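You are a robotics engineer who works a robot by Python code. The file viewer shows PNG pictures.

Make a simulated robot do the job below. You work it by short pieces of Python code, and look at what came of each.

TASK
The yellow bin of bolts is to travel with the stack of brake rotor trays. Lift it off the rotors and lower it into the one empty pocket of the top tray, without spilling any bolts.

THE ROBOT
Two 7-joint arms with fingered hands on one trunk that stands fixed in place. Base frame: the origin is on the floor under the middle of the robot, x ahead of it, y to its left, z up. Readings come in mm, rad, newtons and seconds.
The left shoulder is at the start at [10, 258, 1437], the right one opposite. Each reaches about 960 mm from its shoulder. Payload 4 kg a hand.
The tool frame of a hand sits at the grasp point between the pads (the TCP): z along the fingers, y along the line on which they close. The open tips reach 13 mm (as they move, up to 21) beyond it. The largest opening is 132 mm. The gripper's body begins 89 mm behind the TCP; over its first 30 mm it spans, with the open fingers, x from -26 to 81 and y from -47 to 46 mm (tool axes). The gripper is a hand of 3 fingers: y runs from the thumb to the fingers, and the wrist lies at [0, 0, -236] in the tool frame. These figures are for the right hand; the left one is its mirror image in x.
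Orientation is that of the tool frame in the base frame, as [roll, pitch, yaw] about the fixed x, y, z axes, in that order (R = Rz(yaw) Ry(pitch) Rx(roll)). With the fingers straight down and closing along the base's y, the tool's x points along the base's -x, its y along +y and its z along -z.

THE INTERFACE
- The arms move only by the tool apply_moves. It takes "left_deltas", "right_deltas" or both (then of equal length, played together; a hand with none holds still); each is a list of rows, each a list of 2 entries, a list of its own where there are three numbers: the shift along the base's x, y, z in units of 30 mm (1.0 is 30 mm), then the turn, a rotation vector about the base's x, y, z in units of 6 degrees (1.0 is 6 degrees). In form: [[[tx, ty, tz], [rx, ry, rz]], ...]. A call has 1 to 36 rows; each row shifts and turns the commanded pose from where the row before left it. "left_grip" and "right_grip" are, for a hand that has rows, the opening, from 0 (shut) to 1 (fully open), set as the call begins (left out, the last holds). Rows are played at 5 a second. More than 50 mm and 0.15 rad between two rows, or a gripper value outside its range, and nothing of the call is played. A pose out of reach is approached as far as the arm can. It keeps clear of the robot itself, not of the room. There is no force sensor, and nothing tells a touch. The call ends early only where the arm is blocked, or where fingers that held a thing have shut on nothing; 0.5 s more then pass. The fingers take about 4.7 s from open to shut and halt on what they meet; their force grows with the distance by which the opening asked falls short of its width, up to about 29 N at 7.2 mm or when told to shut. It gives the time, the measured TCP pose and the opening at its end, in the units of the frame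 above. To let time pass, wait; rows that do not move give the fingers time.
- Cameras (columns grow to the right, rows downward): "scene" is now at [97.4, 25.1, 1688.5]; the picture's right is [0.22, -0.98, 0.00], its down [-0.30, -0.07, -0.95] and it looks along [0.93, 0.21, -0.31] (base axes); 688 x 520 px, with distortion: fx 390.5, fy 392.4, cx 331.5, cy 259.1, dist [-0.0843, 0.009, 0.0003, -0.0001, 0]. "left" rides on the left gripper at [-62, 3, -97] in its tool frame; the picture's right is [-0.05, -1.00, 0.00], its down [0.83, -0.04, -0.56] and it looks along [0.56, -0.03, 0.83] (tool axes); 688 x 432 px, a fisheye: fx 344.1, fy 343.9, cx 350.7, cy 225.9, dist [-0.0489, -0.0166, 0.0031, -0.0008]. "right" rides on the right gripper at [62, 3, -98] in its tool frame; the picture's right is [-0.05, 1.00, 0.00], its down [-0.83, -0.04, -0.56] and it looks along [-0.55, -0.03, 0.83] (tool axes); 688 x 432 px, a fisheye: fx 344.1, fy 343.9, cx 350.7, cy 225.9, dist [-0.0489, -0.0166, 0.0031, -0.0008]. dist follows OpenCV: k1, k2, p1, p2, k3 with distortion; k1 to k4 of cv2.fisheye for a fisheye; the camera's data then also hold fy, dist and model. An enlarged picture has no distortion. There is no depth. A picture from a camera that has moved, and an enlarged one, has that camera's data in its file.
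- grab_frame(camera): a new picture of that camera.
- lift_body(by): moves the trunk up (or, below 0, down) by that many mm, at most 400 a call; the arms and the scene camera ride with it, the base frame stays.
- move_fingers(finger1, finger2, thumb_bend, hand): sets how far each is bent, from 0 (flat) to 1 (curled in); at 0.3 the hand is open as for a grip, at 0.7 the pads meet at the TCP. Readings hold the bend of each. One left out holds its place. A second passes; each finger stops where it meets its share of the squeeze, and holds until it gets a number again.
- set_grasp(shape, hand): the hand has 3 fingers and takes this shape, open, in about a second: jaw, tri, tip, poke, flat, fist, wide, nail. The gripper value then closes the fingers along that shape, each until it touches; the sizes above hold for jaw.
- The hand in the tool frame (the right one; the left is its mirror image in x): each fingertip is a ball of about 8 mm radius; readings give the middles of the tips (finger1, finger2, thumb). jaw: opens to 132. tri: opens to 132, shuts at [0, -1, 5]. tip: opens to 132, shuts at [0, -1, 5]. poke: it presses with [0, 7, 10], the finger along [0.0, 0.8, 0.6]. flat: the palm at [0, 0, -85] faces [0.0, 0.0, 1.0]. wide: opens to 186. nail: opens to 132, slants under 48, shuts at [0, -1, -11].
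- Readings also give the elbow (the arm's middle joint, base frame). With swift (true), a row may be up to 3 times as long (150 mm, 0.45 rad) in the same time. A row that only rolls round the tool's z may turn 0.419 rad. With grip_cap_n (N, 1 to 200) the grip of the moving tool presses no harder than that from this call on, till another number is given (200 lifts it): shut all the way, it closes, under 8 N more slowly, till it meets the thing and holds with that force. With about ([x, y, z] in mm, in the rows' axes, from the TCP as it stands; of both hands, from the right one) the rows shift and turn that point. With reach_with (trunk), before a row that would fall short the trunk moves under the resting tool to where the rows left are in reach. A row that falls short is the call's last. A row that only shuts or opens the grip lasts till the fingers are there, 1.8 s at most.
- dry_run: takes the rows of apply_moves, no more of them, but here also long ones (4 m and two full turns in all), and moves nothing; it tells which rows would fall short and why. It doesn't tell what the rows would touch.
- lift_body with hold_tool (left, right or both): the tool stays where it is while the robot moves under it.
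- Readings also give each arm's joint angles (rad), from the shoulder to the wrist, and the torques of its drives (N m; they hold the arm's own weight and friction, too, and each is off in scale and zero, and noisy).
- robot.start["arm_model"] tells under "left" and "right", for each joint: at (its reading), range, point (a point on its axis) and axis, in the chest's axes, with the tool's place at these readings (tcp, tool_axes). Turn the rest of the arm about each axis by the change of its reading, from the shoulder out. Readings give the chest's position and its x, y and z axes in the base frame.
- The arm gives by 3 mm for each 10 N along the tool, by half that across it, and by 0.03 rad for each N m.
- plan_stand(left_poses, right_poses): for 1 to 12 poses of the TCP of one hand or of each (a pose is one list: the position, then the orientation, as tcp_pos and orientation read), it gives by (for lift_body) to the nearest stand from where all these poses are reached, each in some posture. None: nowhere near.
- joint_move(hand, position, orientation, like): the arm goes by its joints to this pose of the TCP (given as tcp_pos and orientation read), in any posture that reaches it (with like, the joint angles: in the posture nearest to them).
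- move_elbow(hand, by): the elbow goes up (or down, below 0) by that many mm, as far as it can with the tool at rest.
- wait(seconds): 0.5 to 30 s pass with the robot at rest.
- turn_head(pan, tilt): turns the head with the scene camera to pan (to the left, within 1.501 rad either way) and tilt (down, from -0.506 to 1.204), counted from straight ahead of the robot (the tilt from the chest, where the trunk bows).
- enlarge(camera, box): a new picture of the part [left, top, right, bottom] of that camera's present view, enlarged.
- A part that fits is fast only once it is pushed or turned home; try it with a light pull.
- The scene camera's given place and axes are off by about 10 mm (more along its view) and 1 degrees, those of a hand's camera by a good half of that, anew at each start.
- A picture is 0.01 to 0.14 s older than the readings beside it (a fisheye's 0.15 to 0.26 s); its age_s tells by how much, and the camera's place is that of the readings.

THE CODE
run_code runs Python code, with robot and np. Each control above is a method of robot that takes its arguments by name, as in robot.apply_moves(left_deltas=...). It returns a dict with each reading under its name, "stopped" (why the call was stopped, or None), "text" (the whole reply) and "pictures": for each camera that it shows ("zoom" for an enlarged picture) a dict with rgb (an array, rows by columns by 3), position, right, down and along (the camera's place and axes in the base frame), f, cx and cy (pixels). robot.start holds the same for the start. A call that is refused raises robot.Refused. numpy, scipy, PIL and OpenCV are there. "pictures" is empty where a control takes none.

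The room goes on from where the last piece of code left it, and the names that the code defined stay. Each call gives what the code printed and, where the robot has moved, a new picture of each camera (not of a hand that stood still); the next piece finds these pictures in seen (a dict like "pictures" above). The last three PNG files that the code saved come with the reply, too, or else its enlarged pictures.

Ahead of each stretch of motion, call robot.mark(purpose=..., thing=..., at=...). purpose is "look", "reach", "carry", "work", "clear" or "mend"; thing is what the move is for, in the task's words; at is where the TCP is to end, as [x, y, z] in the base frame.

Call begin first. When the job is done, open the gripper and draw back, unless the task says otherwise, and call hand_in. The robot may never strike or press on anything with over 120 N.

Request:
begin()

```text
The code runs in /workdir/runs/start0.
time: 0.0
left_tcp_pos: [314.5, 272.0, 1672.7]
left_orientation: [-3.138, -0.001, -3.141]
left_gripper_width: 132.0
left_shape: jaw
left_bend: [0.3, 0.3, 0.3]
left_fingertips: [[-11.6, 74.6, 5.6], [12.4, 73.8, 5.1], [-0.3, -74.7, 4.3]]
left_joint angles: [0.049, 2.559, 0.497, 1.435, -0.529, 2.0, -1.21]
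left_joint torques: [7.88, 6.45, 4.62, -6.9, 0.83, -0.05, -0.02]
left_elbow: [20.1, 434.2, 1732.9]
right_tcp_pos: [335.7, -47.2, 1672.0]
right_orientation: [-3.14, 0.0, 3.141]
right_gripper_width: 132.1
right_shape: jaw
right_bend: [0.3, 0.3, 0.3]
right_fingertips: [[11.7, 74.2, 4.5], [-12.4, 74.0, 5.1], [0.2, -74.8, 4.3]]
right_joint angles: [2.641, 0.34, -1.576, 1.4, 2.58, -2.011, -0.267]
right_joint torques: [12.82, 2.43, 4.14, -7.95, -0.71, 0.01, -0.14]
right_elbow: [171.7, -341.9, 1727.3]
trunk travel left (down, up): [-462.0, 0.0]
chest position: [-27.7, 0.7, 1436.5]
chest axes: [[1.0, 0.0, -0.0014], [0.0, 1.0, -0.0009], [0.0014, 0.0009, 1.0]]
head pan, tilt: [0.222, 0.309]
at 0 s; pictures: scene, right, left
```

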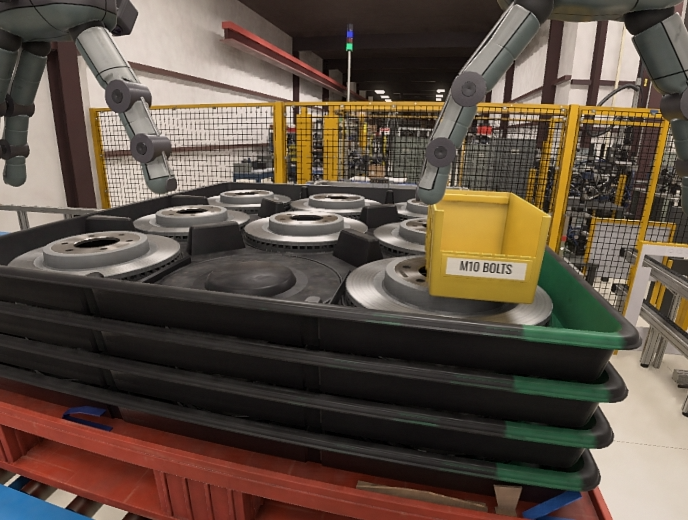

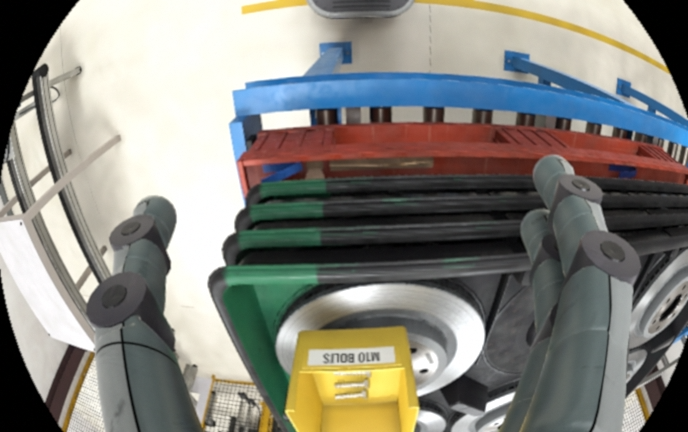

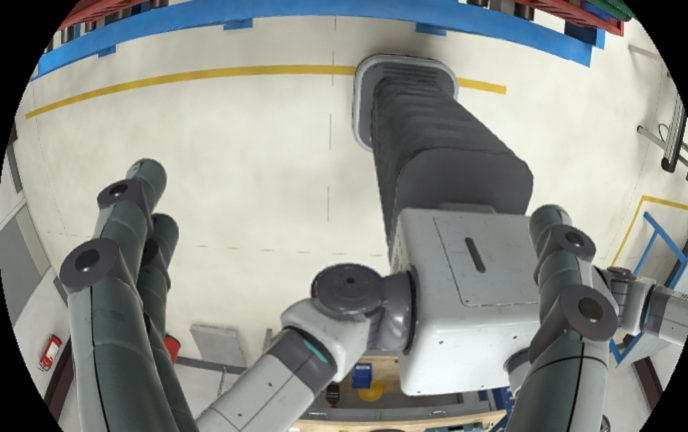

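```python
from PIL import Image
import cv2, json
S=robot.start
for k,v in S.items():
    if k not in('pictures','text'): print(k,v)
for c,p in S['pictures'].items():
    print(c,{k:v for k,v in p.items() if k!='rgb'})
z1=robot.enlarge(camera='scene',box=[400,170,580,330])
z2=robot.enlarge(camera='right',box=[260,290,460,432])
z3=robot.enlarge(camera='scene',box=[130,190,390,350])
for z in (z1,z2,z3):
    print({k:v for k,v in z['pictures']['zoom'].items() if k!='rgb'}, z['pictures']['zoom']['rgb'].shape)
```

```text
stopped None
time 0.0
left_tcp_pos [314.5, 272.0, 1672.7]
left_orientation [-3.138, -0.001, -3.141]
left_gripper_width 132.0
left_shape jaw
left_bend [0.3, 0.3, 0.3]
left_fingertips [[-11.6, 74.6, 5.6], [12.4, 73.8, 5.1], [-0.3, -74.7, 4.3]]
left_joint angles [0.049, 2.559, 0.497, 1.435, -0.529, 2.0, -1.21]
left_joint torques [7.88, 6.45, 4.62, -6.9, 0.83, -0.05, -0.02]
left_elbow [20.1, 434.2, 1732.9]
right_tcp_pos [335.7, -47.2, 1672.0]
right_orientation [-3.14, 0.0, 3.141]
right_gripper_width 132.1
right_shape jaw
right_bend [0.3, 0.3, 0.3]
right_fingertips [[11.7, 74.2, 4.5], [-12.4, 74.0, 5.1], [0.2, -74.8, 4.3]]
right_joint angles [2.641, 0.34, -1.576, 1.4, 2.58, -2.011, -0.267]
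right_joint torques [12.82, 2.43, 4.14, -7.95, -0.71, 0.01, -0.14]
right_elbow [171.7, -341.9, 1727.3]
trunk travel left (down, up) [-462.0, 0.0]
chest position [-27.7, 0.7, 1436.5]
chest axes [[1.0, 0.0, -0.0014], [0.0, 1.0, -0.0009], [0.0014, 0.0009, 1.0]]
head pan, tilt [0.222, 0.309]
arm_model {'left': {'at': [0.04939, 2.55935, 0.49829, 1.43466, -0.52866, 1.99927, -1.20969], 'range': [[-1.15192, 2.96706], [-0.40143, 2.56563], [-2.56563, 2.56563], [0.03491, 2.51327], [-2.86234, 2.86234], [-2.00713, 2.00713], [-3.00197, 3.00197]], 'point': [[38.1, 183.4, 1.0], [38.1, 256.9, 1.1], [33.7, 312.9, 86.1], [50.9, 430.8, 294.2], [147.2, 411.4, 368.7], [339.5, 269.2, 474.3], [339.6, 269.2, 419.3]], 'axis': [[0.0, -1.0, -0.0009], [0.9987, 0.0, 0.0508], [0.0424, -0.5491, -0.8347], [0.5018, 0.7341, -0.4575], [-0.8502, 0.3212, -0.4172], [0.353, 0.9356, 0.001], [-0.0021, -0.0003, 1.0]], 'slides': [False, False, False, False, False, False, False], 'tcp': [339.9, 269.2, 237.9], 'tool_axes': [[-1.0, -0.0003, -0.0021], [-0.0003, 1.0, 0.0003], [0.0021, 0.0003, -1.0]]}, 'right': {'at': [2.64121, 0.33982, -1.57638, 1.40028, 2.57925, -2.00992, -0.26773], 'range': [[-1.15192, 2.96706], [-0.40143, 2.56563], [-2.56563, 2.56563], [0.03491, 2.51327], [-2.86234, 2.86234], [-2.00713, 2.00713], [-3.00197, 3.00197]], 'point': [[38.1, -185.9, 0.7], [38.1, -259.4, 0.7], [84.0, -293.5, 85.0], [196.5, -343.1, 290.9], [238.1, -254.6, 365.9], [361.3, -51.0, 474.2], [361.5, -50.9, 419.2]], 'axis': [[0.0, -1.0, -0.0009], [0.878, 0.0004, -0.4786], [0.4513, -0.334, 0.8275], [-0.8771, 0.0048, 0.4803], [0.2386, 0.8722, 0.427], [0.9643, -0.2649, 0.0022], [0.0026, 0.0014, -1.0]], 'slides': [False, False, False, False, False, False, False], 'tcp': [361.9, -50.7, 237.8], 'tool_axes': [[-1.0, 0.0003, -0.0026], [0.0003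, 1.0, 0.0014], [0.0026, 0.0014, -1.0]]}}
scene {'position': array([  97.4,   25.1, 1688.5]), 'right': array([ 2.194e-01, -9.756e-01,  5.000e-04]), 'down': array([-0.2981, -0.0676, -0.9521]), 'along': array([ 0.929 ,  0.2087, -0.3057]), 'f': 390.5, 'cx': 331.5, 'cy': 259.1, 'fy': 392.4, 'dist': array([-0.0843,  0.009 ,  0.0003, -0.0001,  0.    ]), 'model': 'radial', 'age_s': 0.041}
right {'position': array([ 274. ,  -45. , 1770.4]), 'right': array([0.0512, 0.9987, 0.0011]), 'down': array([ 0.8304, -0.0431,  0.5555]), 'along': array([ 0.5548, -0.0276, -0.8315]), 'f': 344.1, 'cx': 350.7, 'cy': 225.9, 'fy': 343.9, 'dist': array([-0.0489, -0.0166,  0.0031, -0.0008]), 'model': 'fisheye', 'age_s': 0.234}
left {'position': array([ 376.9,  275.4, 1769.3]), 'right': array([ 0.0512, -0.9987,  0.0012]), 'down': array([-0.8319, -0.042 ,  0.5533]), 'along': array([-0.5526, -0.0293, -0.833 ]), 'f': 344.1, 'cx': 350.7, 'cy': 225.9, 'fy': 343.9, 'dist': array([-0.0489, -0.0166,  0.0031, -0.0008]), 'model': 'fisheye', 'age_s': 0.193}
{'position': array([  97.4,   25.1, 1688.5]), 'right': array([ 2.194e-01, -9.756e-01,  5.000e-04]), 'down': array([-0.2981, -0.0676, -0.9521]), 'along': array([ 0.929 ,  0.2087, -0.3057]), 'f': 1216.0, 'cx': -166.1, 'cy': 287.6, 'age_s': 0.041} (516, 688, 3)
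{'position': array([ 274. ,  -45. , 1770.4]), 'right': array([0.0512, 0.9987, 0.0011]), 'down': array([ 0.8304, -0.0431,  0.5555]), 'along': array([ 0.5548, -0.0276, -0.8315]), 'f': 966.1, 'cx': 308.9, 'cy': -105.0, 'age_s': 0.234} (688, 688, 3)
{'position': array([  97.4,   25.1, 1688.5]), 'right': array([ 2.194e-01, -9.756e-01,  5.000e-04]), 'down': array([-0.2981, -0.0676, -0.9521]), 'along': array([ 0.929 ,  0.2087, -0.3057]), 'f': 1009.9, 'cx': 535.6, 'cy': 229.0, 'age_s': 0.041} (516, 688, 3)
at 0 s; pictures: 002_zoom.png, 003_zoom.png, 004_zoom.png
```

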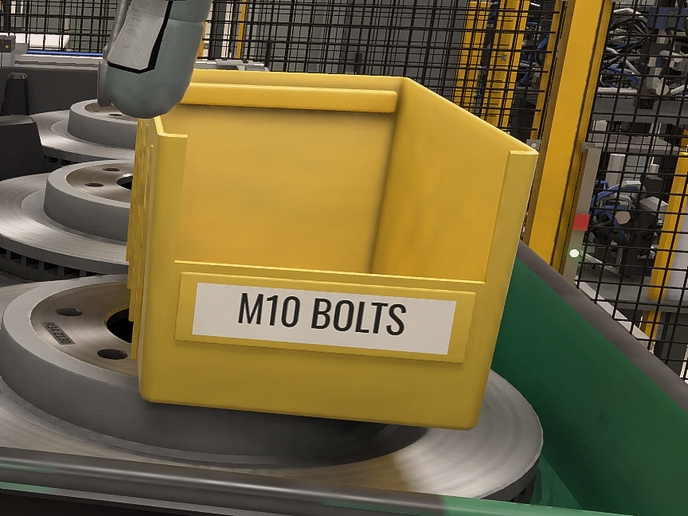

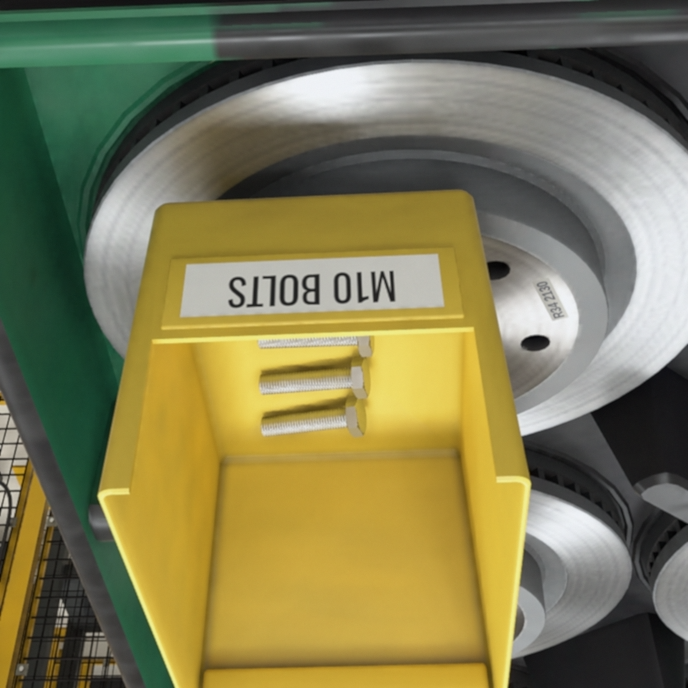

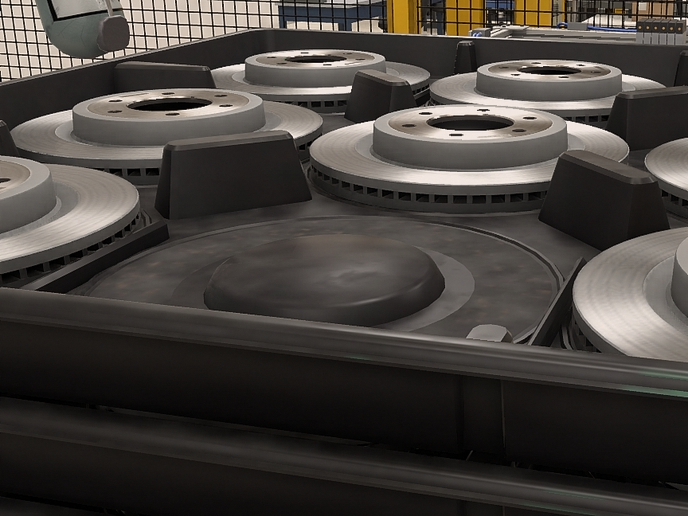

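```python
def ray(p,u,v):
    f=p['f']; fy=p.get('fy',f)
    K=np.array([[f,0,p['cx']],[0,fy,p['cy']],[0,0,1.]])
    pt=np.array([[[u,v]]],float)
    if p.get('model')=='fisheye':
        n=cv2.fisheye.undistortPoints(pt,K,np.array(p['dist'],float))[0,0]
    elif p.get('model')=='radial':
        n=cv2.undistortPoints(pt,K,np.array(p['dist'],float))[0,0]
    else: n=np.array([(u-p['cx'])/f,(v-p['cy'])/fy])
    d=n[0]*np.array(p['right'])+n[1]*np.array(p['down'])+np.array(p['along'])
    return np.array(p['position'],float),d/np.linalg.norm(d)
def tri(*rs):
    A=np.zeros((3,3));b=np.zeros(3)
    for o,d in rs:
        M=np.eye(3)-np.outer(d,d);A+=M;b+=M@o
    x=np.linalg.solve(A,b)
    return x.round(1),[round(float(np.linalg.norm(np.cross(x-o,d))),1) for o,d in rs]
def onz(r,z):
    o,d=r; return (o+d*(z-o[2])/d[2]).round(1)
def proj(p,X):
    X=np.atleast_2d(X)-np.array(p['position'])
    C=np.stack([X@p['right'],X@p['down'],X@p['along']],1)
    f=p['f']; fy=p.get('fy',f)
    K=np.array([[f,0,p['cx']],[0,fy,p['cy']],[0,0,1.]])
    if p.get('model')=='fisheye':
        return cv2.fisheye.projectPoints(C[None],np.zeros(3),np.zeros(3),K,np.array(p['dist'],float))[0][0]
    return cv2.projectPoints(C,np.zeros(3),np.zeros(3),K,np.array(p.get('dist',np.zeros(5)),float))[0][:,0]
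Z1,Z2,Z3=[z['pictures']['zoom'] for z in (z1,z2,z3)]
pairs={'top front right':((537,151),(100,494)),'top front left':((159,136),(529,481)),
'bot front right':((477,428),(157,205)),'bot front left':((141,400),(470,190)),
'label TL':((197,283),(444,306)),'label TR':((456,301),(181,317)),'label BL':((192,334),(438,253)),'label BR':((448,354),(186,264)),
'lip L':((176,261),(473,329)),'lip R':((486,282),(153,341)),'in R':((510,151),(130,492)),'in L':((186,136),(497,479))}
for k,(a,b) in pairs.items(): print(k,tri(ray(Z1,*a),ray(Z2,*b)))
z4=robot.enlarge(camera='scene',box=[270,260,370,330])
z5=robot.enlarge(camera='right',box=[440,250,620,420])
z6=robot.enlarge(camera='scene',box=[0,150,400,400])
```

```text
top front right (array([ 670.9, -152.1, 1585.6]), [5.8, 5.8])
top front left (array([ 644.1,    8.6, 1594. ]), [8.4, 8.4])
bot front right (array([ 657.4, -144. , 1460. ]), [5.4, 5.4])
bot front left (array([ 642.3,    6. , 1467.9]), [6.8, 6.8])
label TL (array([ 641.1,  -13.5, 1527.4]), [7.2, 7.2])
label TR (array([ 657.1, -125.9, 1520.1]), [5.9, 5.9])
label BL (array([ 638.7,  -13.3, 1503.7]), [7.1, 7.1])
label BR (array([ 653.9, -125.6, 1496. ]), [5.6, 5.6])
lip L (array([ 641.3,   -3.3, 1537.5]), [7.8, 7.8])
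lip R (array([ 661.2, -137.8, 1528.4]), [6.0, 6.0])
in R (array([ 668.5, -140.3, 1585.9]), [6.3, 6.3])
in L (array([ 641.8,   -2.8, 1594.4]), [8.1, 8.1])
at 0 s; pictures: 005_zoom.png, 006_zoom.png, 007_zoom.png
```

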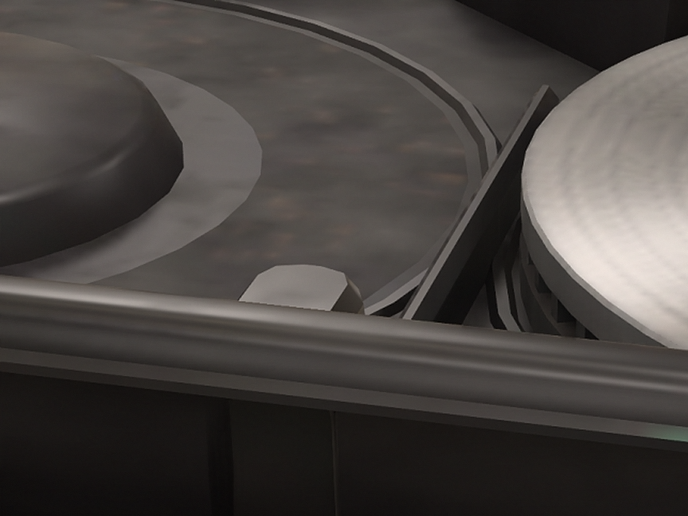

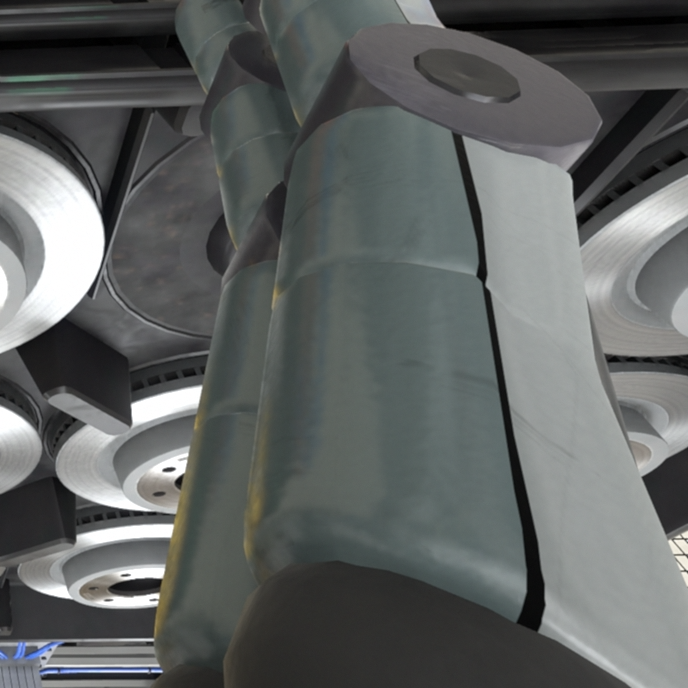

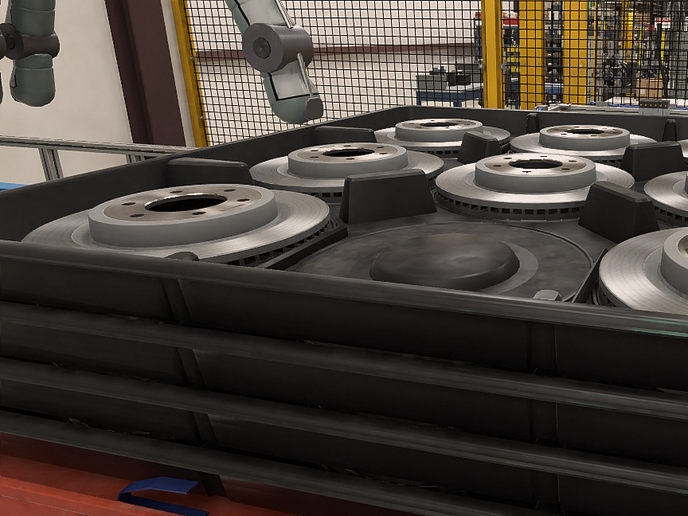

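```python
from scipy.spatial.transform import Rotation as Ro
def pose(r,h): return np.array(r[h+'_tcp_pos'],float),Ro.from_euler('xyz',r[h+'_orientation']).as_matrix()
def tips(r,h):
    p,R=pose(r,h); return np.array(r[h+'_fingertips'])@R.T+p
def zoom(c,box): return robot.enlarge(camera=c,box=box)['pictures']['zoom']
def drawtips(Z,T,name):
    im=Z['rgb'].copy()
    for t in T:
        d=t-Z['position'];d/=np.linalg.norm(d)
        a=np.cross(d,[0.3,0.2,1]);a/=np.linalg.norm(a);b=np.cross(d,a)
        P=np.array([t+8*(a*np.cos(q)+b*np.sin(q)) for q in np.linspace(0,2*np.pi,40)])
        uv=proj(Z,P)
        cv2.polylines(im,[uv.round().astype(np.int32)],True,(255,0,0),1)
        print(name,t.round(1),proj(Z,t).round(1))
    Image.fromarray(im).save(name)
Za=zoom('scene',[0,100,200,220]);Zb=zoom('scene',[390,130,490,215])
drawtips(Za,tips(S,'left'),'a.png');drawtips(Zb,tips(S,'right'),'b.png')
drawtips(S['pictures']['right'],tips(S,'right'),'c.png')
```

```text
a.png [ 326.   346.6 1666.8] [[ -0.3 291.6]]
a.png [ 302.1  345.8 1667.3] [[-114.1  297.2]]
a.png [ 314.8  197.3 1668.7] [[506.9 298.8]]
b.png [ 324.    27.  1667.4] [[199.3 272. ]]
b.png [ 348.1   26.8 1666.8] [[204.4 256. ]]
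b.png [ 335.5 -122.  1667.8] [[1980.6  292.3]]
c.png [ 324.    27.  1667.4] [[547.8 176.2]]
c.png [ 348.1   26.8 1666.8] [[534.1 228.1]]
c.png [ 335.5 -122.  1667.8] [[165.8 219.3]]
at 0 s; pictures: a.png, b.png, c.png
```

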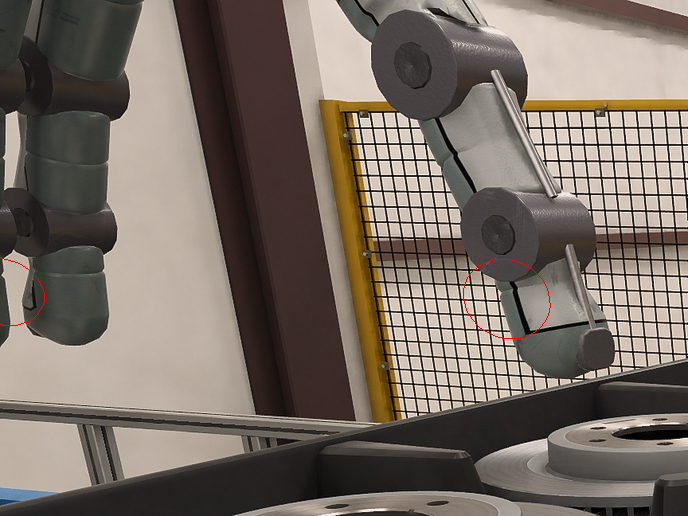

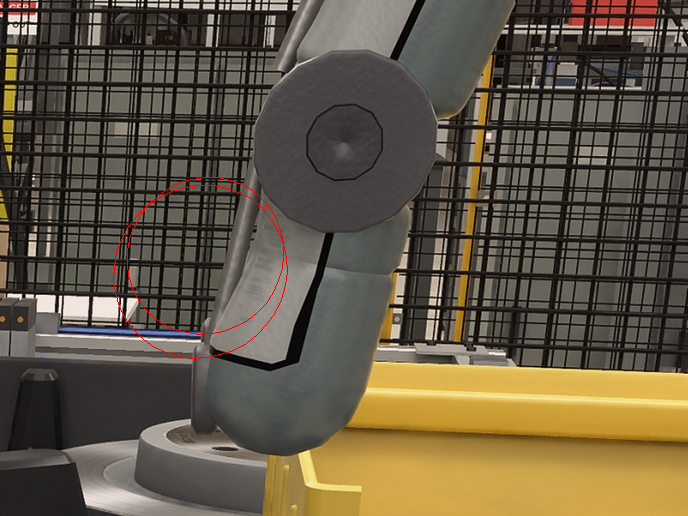

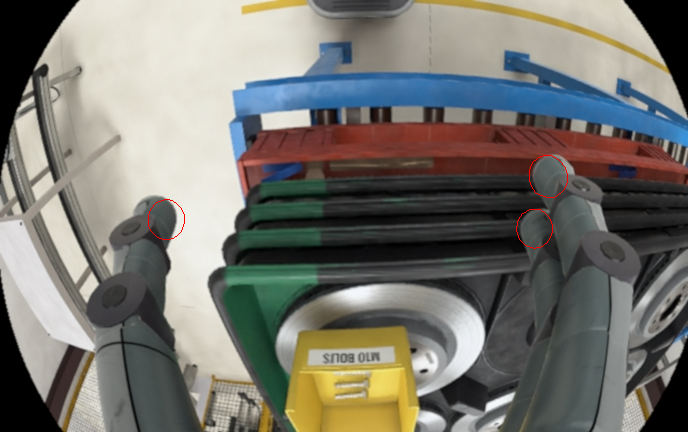

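```python
Zc=zoom('scene',[300,180,660,450]);Zd=zoom('right',[190,160,530,432]);Ze=zoom('scene',[230,20,688,360])
```

```text
at 0 s; pictures: 010_zoom.png, 011_zoom.png, 012_zoom.png
```

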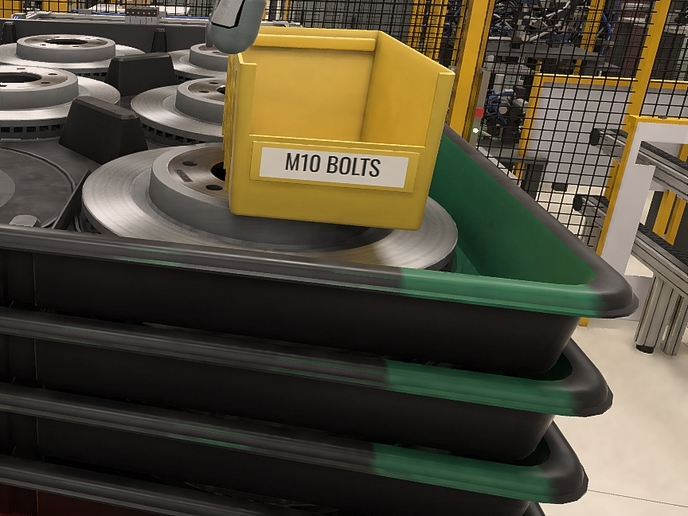

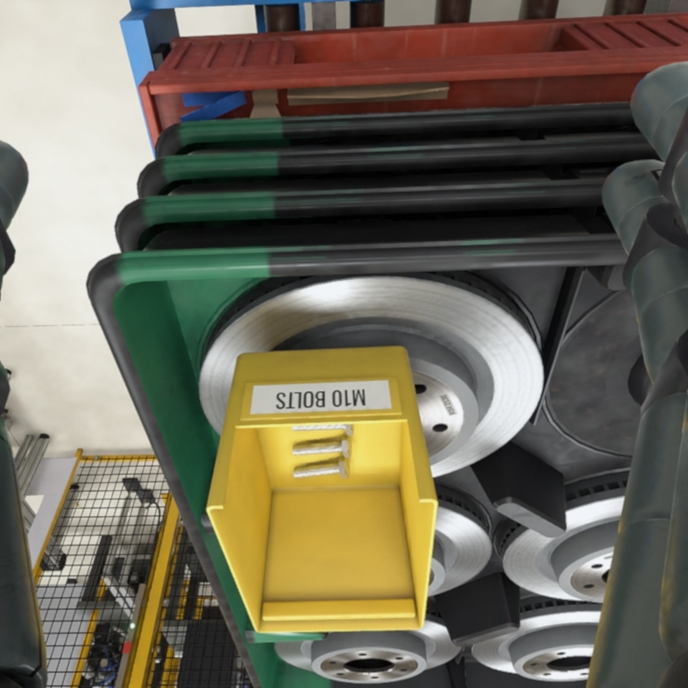

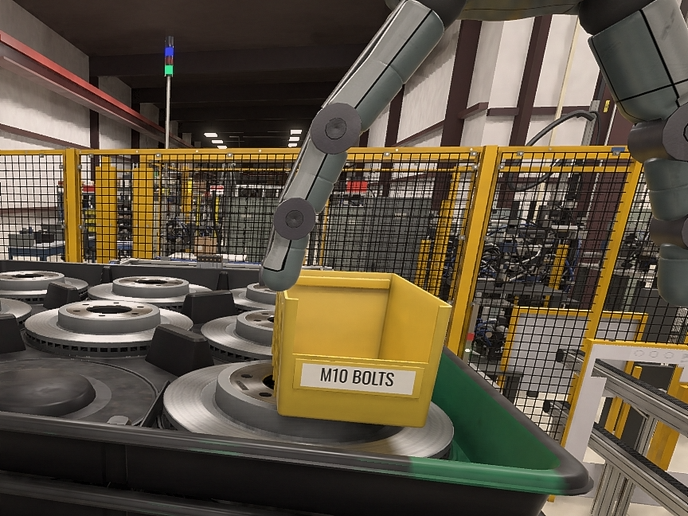

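```python
from scipy.optimize import least_squares
def corr(p,x):
    # x: 3 rot (camera axes) + 3 shift (camera axes)
    q=dict(p); Rc=np.stack([p['right'],p['down'],p['along']],1)
    U,_,Vt=np.linalg.svd(Rc);Rc=U@Vt
    Rn=Rc@Ro.from_rotvec(x[:3]).as_matrix()
    q['right'],q['down'],q['along']=Rn.T; q['position']=np.array(p['position'])+Rc@x[3:6]
    return q
PR=S['pictures']['right'];PS=S['pictures']['scene'];PL=S['pictures']['left']
obs={k:[('s',Z1,a),('r',Z2,b)] for k,(a,b) in pairs.items() if not k.startswith('bot')}
obs['lampG']=[('s',Z1,(574,253)),('r',Zd,(130,625))]
obs['h1']=[('s',Z1,(70,312)),('r',Z2,(535,343))]
obs['h2']=[('s',Z1,(112,354)),('r',Z2,(496,270))]
obs['top rear right']=[('s',Z1,(405,77)),('r',Zd,(254,629))]
tl,tr=tips(S,'left'),tips(S,'right')
known=[('s',Za,(68,305),tl[0]),('s',Za,(557,335),tl[2]),('s',Zb,(288,375),tr[0]),('r',PR,(156,215),tr[2]),('r',PR,(552,174),tr[0]),('r',PR,(538,227),tr[1]),
 ('l',PL,(147,177),tl[0]),('l',PL,(162,230),tl[1]),('l',PL,(549,224),tl[2])]
vert=[('s',Ze,(491,150),(456,350)),('s',Ze,(72,152),(73,262)),('s',Za,(328,102),(382,420))]
same=[('top front right','top front left'),('label TL','label TR'),('label BL','label BR'),('lip L','lip R'),('top front right','top rear right')]
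CI={'s':0,'r':6,'l':12}
def solve():
    names=list(obs)
    X0=np.concatenate([np.zeros(18)]+[tri(*[ray(p,*uv) for c,p,uv in obs[k]])[0] for k in names])
    def res(x):
        C=lambda c,p:corr(p,x[CI[c]:CI[c]+6])
        r=list(x[0:3]/0.012)+list(x[3:6]/np.array([7,7,12]))
        for o in (6,12): r+=list(x[o:o+3]/0.007)+list(x[o+3:o+6]/np.array([4,4,7]))
        P={k:x[18+3*i:21+3*i] for i,k in enumerate(names)}
        for k in names:
            for c,p,uv in obs[k]:
                r+=list((proj(C(c,p),P[k])[0]-uv)/p['f']/0.002)
        for c,p,uv,t in known:
            o,d=ray(C(c,p),*uv); r+=list(np.cross(t-o,d)/1.5)
        for c,p,a,b in vert:
            n=np.cross(ray(C(c,p),*a)[1],ray(C(c,p),*b)[1]); r.append(n[2]/np.linalg.norm(n)/0.006)
        for a,b in same: r.append((P[a][2]-P[b][2])/1.0)
        return np.array(r)
    s=least_squares(res,X0,x_scale='jac')
    cov=np.linalg.pinv(s.jac.T@s.jac); sd=np.sqrt(np.diag(cov))
    print('cost',s.cost,len(s.fun)-len(X0)); print(s.x[:18].reshape(3,6).round(4))
    P={k:s.x[18+3*i:21+3*i] for i,k in enumerate(names)}
    for i,k in enumerate(names): print(k,P[k].round(1),sd[18+3*i:21+3*i].round(1))
    return s.x[:18],P
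cx_,P=solve()
C=lambda c,p:corr(p,cx_[CI[c]:CI[c]+6])
for k in ('bot front right','bot front left'):
    a,b=pairs[k];print(k,tri(ray(C('s',Z1),*a),ray(C('r',Z2),*b)))
zt=P['top front left'][2]
print('rear left',onz(ray(C('r',Zd),425,630),zt),'rear right',onz(ray(C('r',Zd),254,629),zt))
```

```text
cost 16.925023059354555 49
[[ 1.0800e-02 -7.5000e-03 -1.4600e-02 -7.3775e+00 -4.7848e+00 -2.4101e+00]
 [-4.6000e-03 -4.0000e-04 -7.9000e-03  9.6160e-01  2.7710e-01  4.8119e+00]
 [-3.0000e-04 -5.0000e-04 -1.3000e-03 -6.8770e-01  4.0010e-01  6.3215e+00]]
top front right [ 634.7 -133.8 1604.5] [7.  2.9 2.6]
top front left [ 631.5   14.8 1604.1] [6.4 1.7 2.4]
label TL [ 628.3   -7.1 1540. ] [6.1 1.8 3. ]
label TR [ 631.5 -112.4 1540. ] [6.3 2.6 3. ]
label BL [ 626.9   -7.1 1516.8] [6.1 1.8 3.3]
label BR [ 630.2 -112.7 1516.7] [6.3 2.7 3.3]
lip L [ 629.8    2.9 1549.1] [6.1 1.7 2.9]
lip R [ 633.1 -122.8 1549. ] [6.4 2.8 3. ]
in R [ 633.8 -123.3 1604.3] [7.5 2.8 2.7]
in L [ 629.3    3.7 1604.4] [6.2 1.7 2.4]
lampG [2960.9 -959.5 1000.8] [397.1 138.7 102. ]
h1 [ 751.8   50.1 1482.3] [10.2  2.4  4.8]
h2 [ 689.8   26.1 1481.9] [8.2 2.1 4.4]
top rear right [ 858.7 -128.5 1604.8] [14.3  4.   2.8]
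bot front right (array([ 634.9, -130.3, 1482.4]), [0.1, 0.1])
bot front left (array([ 632.1,   11.5, 1481.1]), [0.4, 0.4])
rear left [ 867.2   23.5 1604.1] rear right [ 859.8 -129.5 1604.1]
at 0 s; pictures: none, as the robot has not moved
```

```python
Z4,Z5,Z6=[z['pictures']['zoom'] for z in (z4,z5,z6)]
print('divider',tri(ray(C('s',Z4),547,87),ray(C('r',Z5),93,297)))
print('post',tri(ray(C('s',Z3),539,218),ray(C('r',Z5),131,358)))
def fitc(obsl,x0,zfix=None):
    rs=[ray(p,*uv) for p,l in obsl for uv in l]
    def res(x):
        z=x[2] if zfix is None else zfix
        return [np.linalg.norm((o+d*(z-o[2])/d[2])[:2]-x[:2])-x[3] for o,d in rs]
    s=least_squares(res,x0); return s.x.round(1),np.abs(s.fun).max().round(1)
ring=[(C('s',Z4),[(230,5),(320,30),(400,68),(455,108),(482,150),(480,185)]),(C('r',Z5),[(106,250),(111,283),(140,315),(200,337),(130,187),(170,153)]),(C('s',Z3),[(400,220),(330,217),(250,226),(170,246),(110,272)])]
print('ring',fitc(ring,[750,330,1420,170]))
rot=[(C('r',Z2),[(85,260),(110,185),(180,115),(280,74),(400,60),(520,74),(620,120),(680,180),(640,380),(560,422),(105,330)]),(C('s',Zc),[(82,195),(95,172),(125,156),(457,236),(445,211),(440,260),(100,226)])]
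print('rotor',fitc(rot,[750,-20,1450,170]))
Zf=zoom('scene',[185,240,325,320])
Zg=zoom('right',[470,270,570,400])
```

```text
divider (array([ 801.3,  160.3, 1450. ]), [0.3, 0.3])
post (array([ 922.6,  222.3, 1441.7]), [0.5, 0.5])
ring (array([ 730.7,  334.7, 1436.6,  170. ]), np.float64(5.1))
rotor (array([ 749.4,  -17.6, 1453.6,  170.1]), np.float64(9.1))
at 0 s; pictures: 013_zoom.png, 014_zoom.png
```

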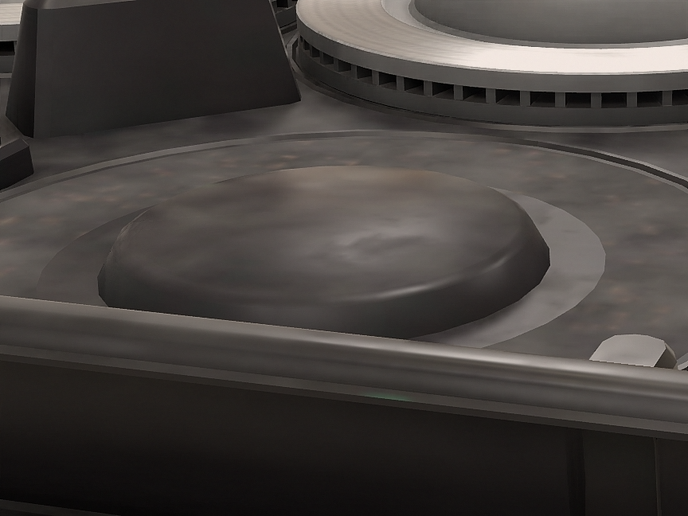

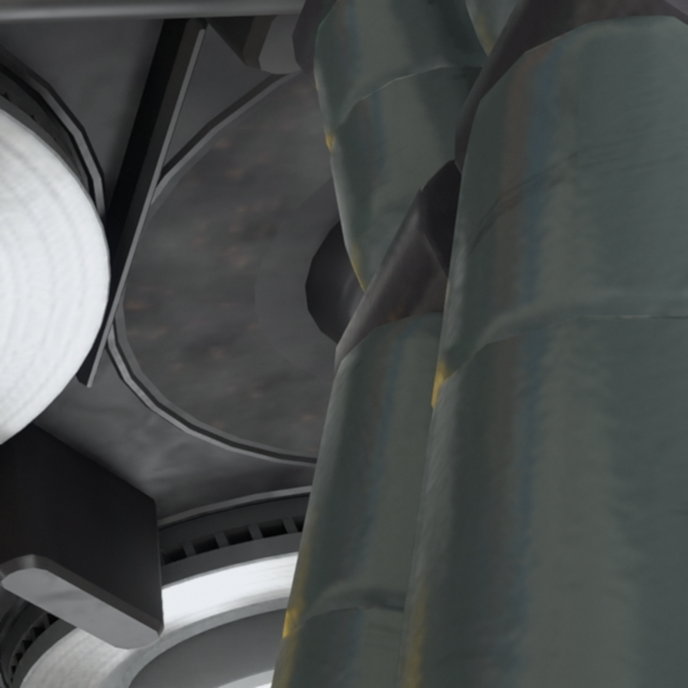

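```python
def plane(p,a,b):
    o,d1=ray(p,*a);_,d2=ray(p,*b);n=np.cross(d1,d2);return o,n/np.linalg.norm(n)
def hit(r,pl):
    o,d=r;q,n=pl;return (o+d*((q-o)@n)/(d@n)).round(1)
pl=plane(C('r',Zd),(130,282),(620,262))
print('rim inner',hit(ray(C('s',Zc),0,224),pl),hit(ray(C('s',Zc),590,285),pl))
pl=plane(C('r',Zd),(130,253),(620,233))
print('rim outer',hit(ray(C('s',Zc),0,250),pl),hit(ray(C('s',Zc),590,317),pl))
base=[(C('s',Zf),[(98,280),(103,303),(549,255),(545,275),(520,300),(470,325),(415,339)]),(C('r',Zg),[(305,280),(310,255),(308,310),(330,340),(335,225)])]
print('dome base',fitc(base,[740,335,1430,80]))
top=[(C('s',Zf),[(128,240),(150,210),(220,182),(320,166),(420,170),(490,190),(522,225),(490,262),(400,291),(300,297),(200,287),(140,262)])]
for z in (1440,1445,1450,1455,1460): print('dome top',z,fitc(top,[740,335,z,70],z))
for z in (1425,1430,1435): print('base',z,fitc(base[:1],[740,335,z,70],z),fitc(ring,[740,335,z,170],z))
# finger links of right near finger in plane x=324
for uv in [(278,273),(295,218),(336,128),(420,20)]: print(hit(ray(C('s',Ze),*uv),(np.array([320,0,0.]),np.array([1,0,0.])))-pose(S,'right')[0])
AM=S['arm_model']
def fk(h,q,r=S,allp=False):
    m=AM[h];R=np.eye(3);t=np.zeros(3);pts=[]
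    for i in range(7):
        p=np.array(m['point'][i]);a=np.array(m['axis'][i]);a=a/np.linalg.norm(a)
        pts.append(R@p+t)
        Ri=Ro.from_rotvec(a*(q[i]-m['at'][i])).as_matrix()
        t=R@(p-Ri@p)+t;R=R@Ri
    Rc=np.array(r['chest axes']).T;pc=np.array(r['chest position'])
    p=Rc@(R@np.array(m['tcp'])+t)+pc;RR=Rc@R@np.array(m['tool_axes']).T
    return (p,RR,np.array(pts)@Rc.T+pc) if allp else (p,RR)
def Rt(pitch,yaw,roll=0):
    return (Ro.from_euler('z',yaw,degrees=True)*Ro.from_euler('y',-pitch,degrees=True)*Ro.from_euler('y',180,degrees=True)*Ro.from_euler('z',roll,degrees=True)).as_matrix()
def ps(p,R): return [float(v) for v in p]+[float(v) for v in Ro.from_matrix(R).as_euler('xyz')]
for h in ('left','right'):
    q=list(AM[h]['at']);q[3]=0.3;_,_,pt=fk(h,q,allp=True);print(h,[round(np.linalg.norm(fk(h,q[:3]+[e]+q[4:],allp=True)[2][5]-pt[1])) for e in (0.04,0.2,0.4,0.6,0.8)])
for pit in (30,45,60):
    print('L',pit,robot.plan_stand(left_poses=[ps([747,19,1583],Rt(pit,0)),ps([747,19,1640],Rt(pit,0))])['text'])
    print('R',pit,robot.plan_stand(right_poses=[ps([709,225,1555],Rt(pit,35)),ps([709,225,1630],Rt(pit,35))])['text'])
```

```text
rim inner [ 528.9  174.1 1497. ] [ 535.3 -199.1 1495.7]
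rim outer [ 513.6  169.4 1484.2] [ 519.3 -195.1 1482.4]
dome base (array([ 740.1,  339.8, 1430.8,   86.8]), np.float64(1.8))
dome top 1440 (array([ 759.6,  347.8, 1439.8,   78.7]), np.float64(3.1))
dome top 1445 (array([ 746.5,  341.6, 1445. ,   77.1]), np.float64(3.0))
dome top 1450 (array([ 733.4,  335.4, 1450. ,   75.6]), np.float64(3.0))
dome top 1455 (array([  720.3,   329.2, -3548.4,    74. ]), np.float64(2.9))
dome top 1460 (array([ 707.2,  322.9, 1460. ,   72.5]), np.float64(2.8))
base 1425 (array([ 754.1,  346.7, 1424.9,   88.5]), np.float64(0.6)) (array([ 754.3,  349.7, 1425. ,  179. ]), np.float64(8.2))
base 1430 (array([ 741.8,  340.9, 1429.8,   86.9]), np.float64(0.6)) (array([ 744.1,  343.2, 1430. ,  175.1]), np.float64(6.8))
base 1435 (array([ 729.5,  335. , -220.2,   85.2]), np.float64(0.5)) (array([ 734. ,  336.8, 1435. ,  171.2]), np.float64(5.4))
[-15.7  76.   -5.6]
[-15.7  71.3  16.1]
[-15.7  59.7  48.5]
[-15.7  36.1  82.1]
left [715, 715, 707, 693, 671]
right [717, 721, 720, 712, 696]
L 30 by: None
R 30 by: None
L 45 by: None
R 45 by: None
L 60 by: 0.0
R 60 by: None
at 0 s; pictures: scene
```

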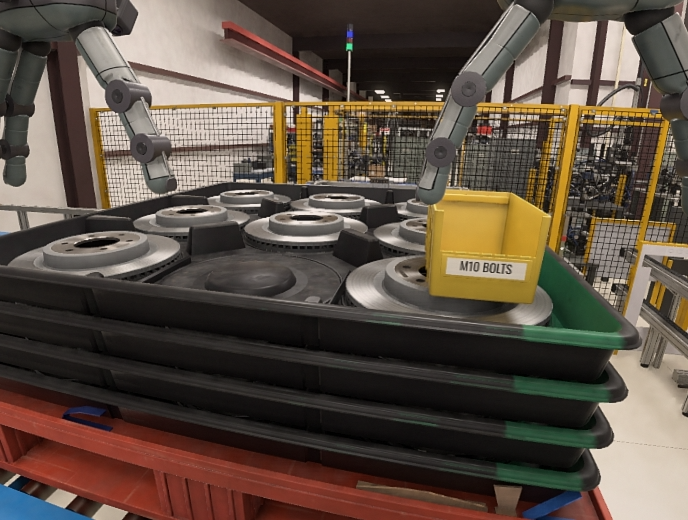

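```python
for uv in [(310,420),(310,382),(310,343)]: print('bolt',onz(ray(C('r',Z2),*uv),1491))
print('boltlen',onz(ray(C('r',Z2),261,385),1491),onz(ray(C('r',Z2),366,378),1491))
print('rib',tri(ray(C('s',Zf),630,335),ray(C('r',Zg),282,72)))
print('post top',tri(ray(C('s',Z3),655,182),ray(C('r',Zg),5,572)),tri(ray(C('s',Z3),565,152),ray(C('r',Zg),155,638)))
def rows(p0,R0,wps):
    out=[]
    for p,R in wps:
        out.append([list(map(float,(np.array(p)-p0)/30)),list(map(float,Ro.from_matrix(R@R0.T).as_rotvec(degrees=True)/6))]);p0,R0=np.array(p,float),R
    return out
def rz(a): return Ro.from_euler('z',a,degrees=True).as_matrix()
B0=np.array([747,-56,1604.]);Y0=1.5;B1=np.array([741,340,1570.])
def hp(B,yaw,off,pit,roll): return (B+rz(yaw)@np.array(off),Rt(pit,yaw,roll))
def seq(off,pit,roll,psi):
    g=hp(B0,Y0,off,pit,roll)
    return [(g[0]-g[1][:,2]*90,g[1]),g,hp(B0+[0,0,50],Y0,off,pit,roll),hp((B0+B1)/2+[0,0,65],psi/2,off,pit,roll),hp(B1+[0,0,50],psi,off,pit,roll),hp(B1,psi,off,pit,roll)]
pl0,Rl0=pose(S,'left');pr0,Rr0=pose(S,'right')
for pit,roll,psi in [(70,0,28),(75,0,20),(70,180,28),(70,-180,28),(75,180,20),(75,-180,20),(80,180,12),(80,-180,12)]:
    L=seq([0,74,-20],55,0,psi);Rr=seq([-58,-74,-25],pit,roll,psi)
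    L=[((pl0+L[0][0])/2,Rt(28,0))]+L;Rr=[((pr0+Rr[0][0])/2,Rt(pit/2,0,roll/2))]+Rr
    print(pit,roll,psi,robot.dry_run(left_deltas=rows(pl0,Rl0,L),right_deltas=rows(pr0,Rr0,Rr))['text'])
```

```text
bolt [ 806.4  -68.4 1491. ]
bolt [ 768.7  -66.7 1491. ]
bolt [ 733.1  -65.2 1491. ]
boltlen [ 770.6  -92.5 1491. ] [ 766.   -37.5 1491. ]
rib (array([ 564.2,  165.4, 1489.7]), [1.3, 1.3])
post top (array([ 876.2,  118.7, 1494.5]), [2.3, 2.3]) (array([ 947.5,  204.8, 1495.9]), [0.5, 0.5])
70 0 28 left hand would fall short: row 1, 2, 3, 4, 5, 6 (row 1: joint 2 at its end (1 is at the shoulder); short by 10.0 mm and 0.017 rad; another posture of the arm reaches the last pose; with reach_with the robot looks for a place from which the rows are in reach)
left fingertips at the last pose, as now bent (base frame): [[679.0, 474.0, 1557.0], [667.0, 468.0, 1538.0], [743.0, 339.0, 1548.0]]
right fingertips at the last pose, as now bent (base frame): [[689.0, 311.0, 1533.0], [697.0, 315.0, 1556.0], [762.0, 181.0, 1545.0]]
75 0 20 left hand would fall short: row 1, 2, 3, 4, 5, 6 (row 1: joint 2 at its end (1 is at the shoulder); short by 10.0 mm and 0.017 rad; another posture of the arm reaches the last pose; with reach_with the robot looks for a place from which the rows are in reach)
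left fingertips at the last pose, as now bent (base frame): [[699.0, 481.0, 1557.0], [686.0, 477.0, 1538.0], [743.0, 339.0, 1548.0]]
right fingertips at the last pose, as now bent (base frame): [[687.0, 319.0, 1533.0], [693.0, 321.0, 1556.0], [740.0, 179.0, 1545.0]]
70 180 28 left hand would fall short: row 1, 2, 3, 4, 5, 6 (row 1: joint 2 at its end (1 is at the shoulder); short by 17.0 mm and 0.035 rad; another posture of the arm reaches the last pose; with reach_with the robot looks for a place from which the rows are in reach)
left fingertips at the last pose, as now bent (base frame): [[679.0, 474.0, 1557.0], [667.0, 468.0, 1538.0], [743.0, 339.0, 1548.0]]
right fingertips at the last pose, as now bent (base frame): [[766.0, 184.0, 1556.0], [759.0, 180.0, 1533.0], [692.0, 313.0, 1545.0]]
70 -180 28 left hand would fall short: row 1, 2, 3, 4, 5, 6 (row 1: joint 2 at its end (1 is at the shoulder); short by 17.0 mm and 0.035 rad; another posture of the arm reaches the last pose; with reach_with the robot looks for a place from which the rows are in reach)
right hand would fall short: row 4, 5, 6, 7 (row 4: joint 3, 7 at its end (1 is at the shoulder); short by 22.0 mm and 0.017 rad; another posture of the arm reaches the last pose; with reach_with the robot looks for a place from which the rows are in reach)
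left fingertips at the last pose, as now bent (base frame): [[679.0, 474.0, 1557.0], [667.0, 468.0, 1538.0], [743.0, 339.0, 1548.0]]
right fingertips at the last pose, as now bent (base frame): [[766.0, 184.0, 1556.0], [759.0, 180.0, 1533.0], [692.0, 313.0, 1545.0]]
75 180 20 left hand would fall short: row 1, 2, 3, 4, 5 (row 1: joint 2 at its end (1 is at the shoulder); short by 17.0 mm and 0.035 rad; another posture of the arm reaches the last pose; with reach_with the robot looks for a place from which the rows are in reach)
left fingertips at the last pose, as now bent (base frame): [[699.0, 481.0, 1557.0], [686.0, 477.0, 1538.0], [743.0, 339.0, 1548.0]]
right fingertips at the last pose, as now bent (base frame): [[744.0, 182.0, 1556.0], [738.0, 180.0, 1533.0], [689.0, 320.0, 1545.0]]
75 -180 20 left hand would fall short: row 1, 2, 3, 4, 5 (row 1: joint 2 at its end (1 is at the shoulder); short by 17.0 mm and 0.035 rad; another posture of the arm reaches the last pose; with reach_with the robot looks for a place from which the rows are in reach)
right hand would fall short: row 6 (row 6: the arm would meet the robot's body; short by 66.0 mm and 0.052 rad; another posture of the arm reaches the last pose; with reach_with the robot looks for a place from which the rows are in reach)
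left fingertips at the last pose, as now bent (base frame): [[699.0, 481.0, 1557.0], [686.0, 477.0, 1538.0], [743.0, 339.0, 1548.0]]
right fingertips at the last pose, as now bent (base frame): [[744.0, 182.0, 1556.0], [738.0, 180.0, 1533.0], [689.0, 320.0, 1545.0]]
80 180 12 left hand would fall short: row 1, 2, 3, 4, 5 (row 1: joint 2 at its end (1 is at the shoulder); short by 17.0 mm and 0.035 rad; another posture of the arm reaches the last pose; with reach_with the robot looks for a place from which the rows are in reach)
left fingertips at the last pose, as now bent (base frame): [[719.0, 486.0, 1557.0], [706.0, 483.0, 1538.0], [743.0, 338.0, 1548.0]]
right fingertips at the last pose, as now bent (base frame): [[721.0, 183.0, 1557.0], [717.0, 182.0, 1533.0], [687.0, 328.0, 1545.0]]
80 -180 12 left hand would fall short: row 1, 2, 3, 4, 5 (row 1: joint 2 at its end (1 is at the shoulder); short by 17.0 mm and 0.035 rad; another posture of the arm reaches the last pose; with reach_with the robot looks for a place from which the rows are in reach)
right hand would fall short: row 6 (row 6: the arm would meet the robot's body; short by 21.0 mm and 0.017 rad; another posture of the arm reaches the last pose; with reach_with the robot looks for a place from which the rows are in reach)
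left fingertips at the last pose, as now bent (base frame): [[719.0, 486.0, 1557.0], [706.0, 483.0, 1538.0], [743.0, 338.0, 1548.0]]
right fingertips at the last pose, as now bent (base frame): [[721.0, 183.0, 1557.0], [717.0, 182.0, 1533.0], [687.0, 328.0, 1545.0]]
at 0 s; pictures: scene
```

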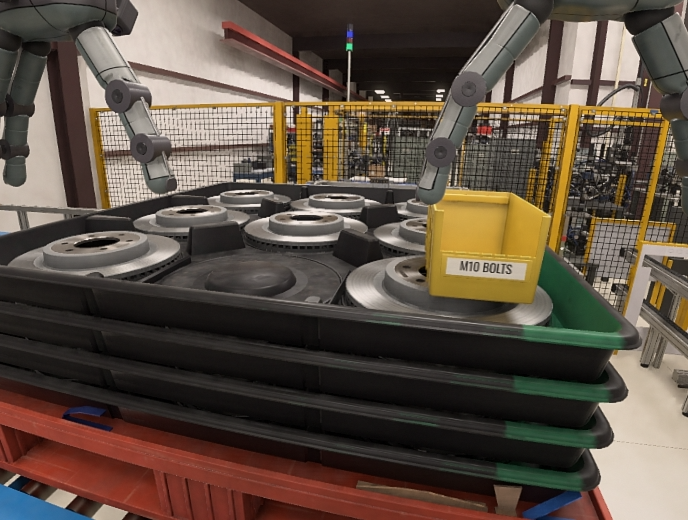

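```python
def ik(h,p,R,q0,w=0.3,r=S,ez=None):
    lo,hi=np.array(AM[h]['range']).T
    def res(q):
        pp,RR,pt=fk(h,q,r,True)
        e=[] if ez is None else [(pt[3][2]-ez)*0.2]
        return np.concatenate([pp-p,300*Ro.from_matrix(RR@R.T).as_rotvec(),w*(q-q0),e])
    s=least_squares(res,np.clip(q0,lo+.02,hi-.02),bounds=(lo+.01,hi-.01));return s.x,np.linalg.norm(s.fun[:6])
q0=np.array(S['left_joint angles'])
np.set_printoptions(suppress=True,linewidth=170)
for tgt in ([570,160,1720],[600,200,1720]):
  for ez in (1450,1520,1600,1680):
    q,e=ik('left',np.array(tgt,float),Rt(55,1.5),np.array([1.9,0.4,1.2,1.4,-1.2,1.3,-1.2]),ez=ez)
    print(tgt,ez,q.round(2),round(e,1),fk('left',q,allp=True)[2][3].round())
    print('   ',[fk('left',q0+(q-q0)*t)[0].round().tolist() for t in np.linspace(0,1,7)])
```

```text
[570, 160, 1720] 1450 [ 1.8   0.35 -0.54  1.41 -2.47  2.   -1.08] 5.6 [ 320.  359. 1538.]
    [[313.0, 271.0, 1673.0], [296.0, 442.0, 1667.0], [316.0, 548.0, 1597.0], [396.0, 562.0, 1529.0], [504.0, 485.0, 1523.0], [579.0, 341.0, 1595.0], [572.0, 161.0, 1717.0]]
[570, 160, 1720] 1520 [ 1.83  0.36 -0.56  1.39 -2.45  2.   -1.07] 1.5 [ 317.  361. 1545.]
    [[313.0, 271.0, 1673.0], [295.0, 443.0, 1668.0], [315.0, 549.0, 1598.0], [395.0, 562.0, 1531.0], [503.0, 484.0, 1525.0], [578.0, 340.0, 1598.0], [571.0, 160.0, 1719.0]]
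[570, 160, 1720] 1600 [ 2.08  0.53 -1.    1.34 -2.05  1.78 -0.91] 0.0 [ 270.  407. 1600.]
    [[313.0, 271.0, 1673.0], [294.0, 442.0, 1674.0], [313.0, 546.0, 1607.0], [395.0, 552.0, 1544.0], [501.0, 466.0, 1544.0], [570.0, 323.0, 1613.0], [570.0, 160.0, 1720.0]]
[570, 160, 1720] 1680 [ 2.54  0.6  -1.74  1.32 -1.54  1.43 -0.83] 0.0 [ 184.  423. 1680.]
    [[313.0, 271.0, 1673.0], [293.0, 450.0, 1677.0], [321.0, 547.0, 1606.0], [419.0, 523.0, 1551.0], [519.0, 405.0, 1567.0], [568.0, 261.0, 1632.0], [570.0, 160.0, 1720.0]]
[600, 200, 1720] 1450 [ 1.72  0.31 -0.37  1.37 -2.64  2.   -1.26] 4.3 [ 329.  349. 1516.]
    [[313.0, 271.0, 1673.0], [299.0, 445.0, 1669.0], [321.0, 559.0, 1602.0], [401.0, 583.0, 1532.0], [513.0, 516.0, 1520.0], [598.0, 379.0, 1590.0], [601.0, 200.0, 1718.0]]
[600, 200, 1720] 1520 [ 1.74  0.32 -0.39  1.35 -2.62  2.   -1.25] 0.2 [ 327.  352. 1522.]
    [[313.0, 271.0, 1673.0], [299.0, 445.0, 1670.0], [319.0, 560.0, 1603.0], [400.0, 584.0, 1533.0], [512.0, 516.0, 1522.0], [597.0, 378.0, 1592.0], [600.0, 200.0, 1720.0]]
[600, 200, 1720] 1600 [ 2.1   0.6  -1.09  1.27 -2.    1.69 -0.99] 0.0 [ 259.  425. 1600.]
    [[313.0, 271.0, 1673.0], [297.0, 444.0, 1678.0], [316.0, 555.0, 1613.0], [399.0, 568.0, 1548.0], [509.0, 490.0, 1543.0], [587.0, 353.0, 1610.0], [600.0, 200.0, 1720.0]]
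[600, 200, 1720] 1680 [ 2.58  0.62 -1.87  1.26 -1.47  1.34 -0.94] 0.0 [ 176.  431. 1680.]
    [[313.0, 271.0, 1673.0], [296.0, 455.0, 1678.0], [327.0, 557.0, 1604.0], [429.0, 536.0, 1545.0], [536.0, 419.0, 1557.0], [592.0, 283.0, 1622.0], [600.0, 200.0, 1720.0]]
at 0 s; pictures: none, as the robot has not moved
```

```python
def show(r,hs=('left','right')):
    print('stopped:',r['stopped'],'t',r.get('time'),'chest',r.get('chest position'))
    for h in hs:
        for k in ('tcp_pos','orientation','gripper_width','bend','fingertips','joint angles','joint torques','elbow'):
            if h+'_'+k in r: print(' ',h,k,r[h+'_'+k])
robot.mark(purpose='reach',thing='yellow bin of bolts',at=[570,160,1720])
try:
    t=ps([570,160,1720],Rt(55,1.5))
    r1=robot.joint_move(hand='left',position=t[:3],orientation=t[3:],like=[2.35,0.58,-1.45,1.33,-1.75,1.57,-0.85]);show(r1)
except robot.Refused as e: print('refused',e)
```

```text
stopped: None t 2.7 chest [-26.4, 1.3, 1435.1]
  left tcp_pos [571.0, 159.9, 1719.1]
  left orientation [-3.136, 0.959, -3.108]
  left gripper_width 132.0
  left bend [0.3, 0.3, 0.3]
  left fingertips [[-11.6, 74.6, 5.6], [12.4, 73.8, 5.1], [-0.3, -74.7, 4.3]]
  left joint angles [-0.522, 2.562, 1.285, 1.319, -1.456, 1.377, -0.833]
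  left joint torques [15.26, 2.84, 6.68, -5.64, 0.16, -0.53, -0.03]
  left elbow [164.7, 420.1, 1692.0]
  right tcp_pos [335.5, -47.7, 1671.9]
  right orientation [-3.139, -0.001, 3.141]
  right gripper_width 132.1
  right bend [0.3, 0.3, 0.3]
  right fingertips [[11.7, 74.2, 4.5], [-12.4, 74.0, 5.1], [0.2, -74.8, 4.3]]
  right joint angles [2.642, 0.34, -1.576, 1.401, 2.581, -2.011, -0.265]
  right joint torques [13.21, 2.44, 4.14, -7.33, -0.64, 0.03, -0.17]
  right elbow [169.0, -341.9, 1726.3]
at 3 s; pictures: scene, left
```

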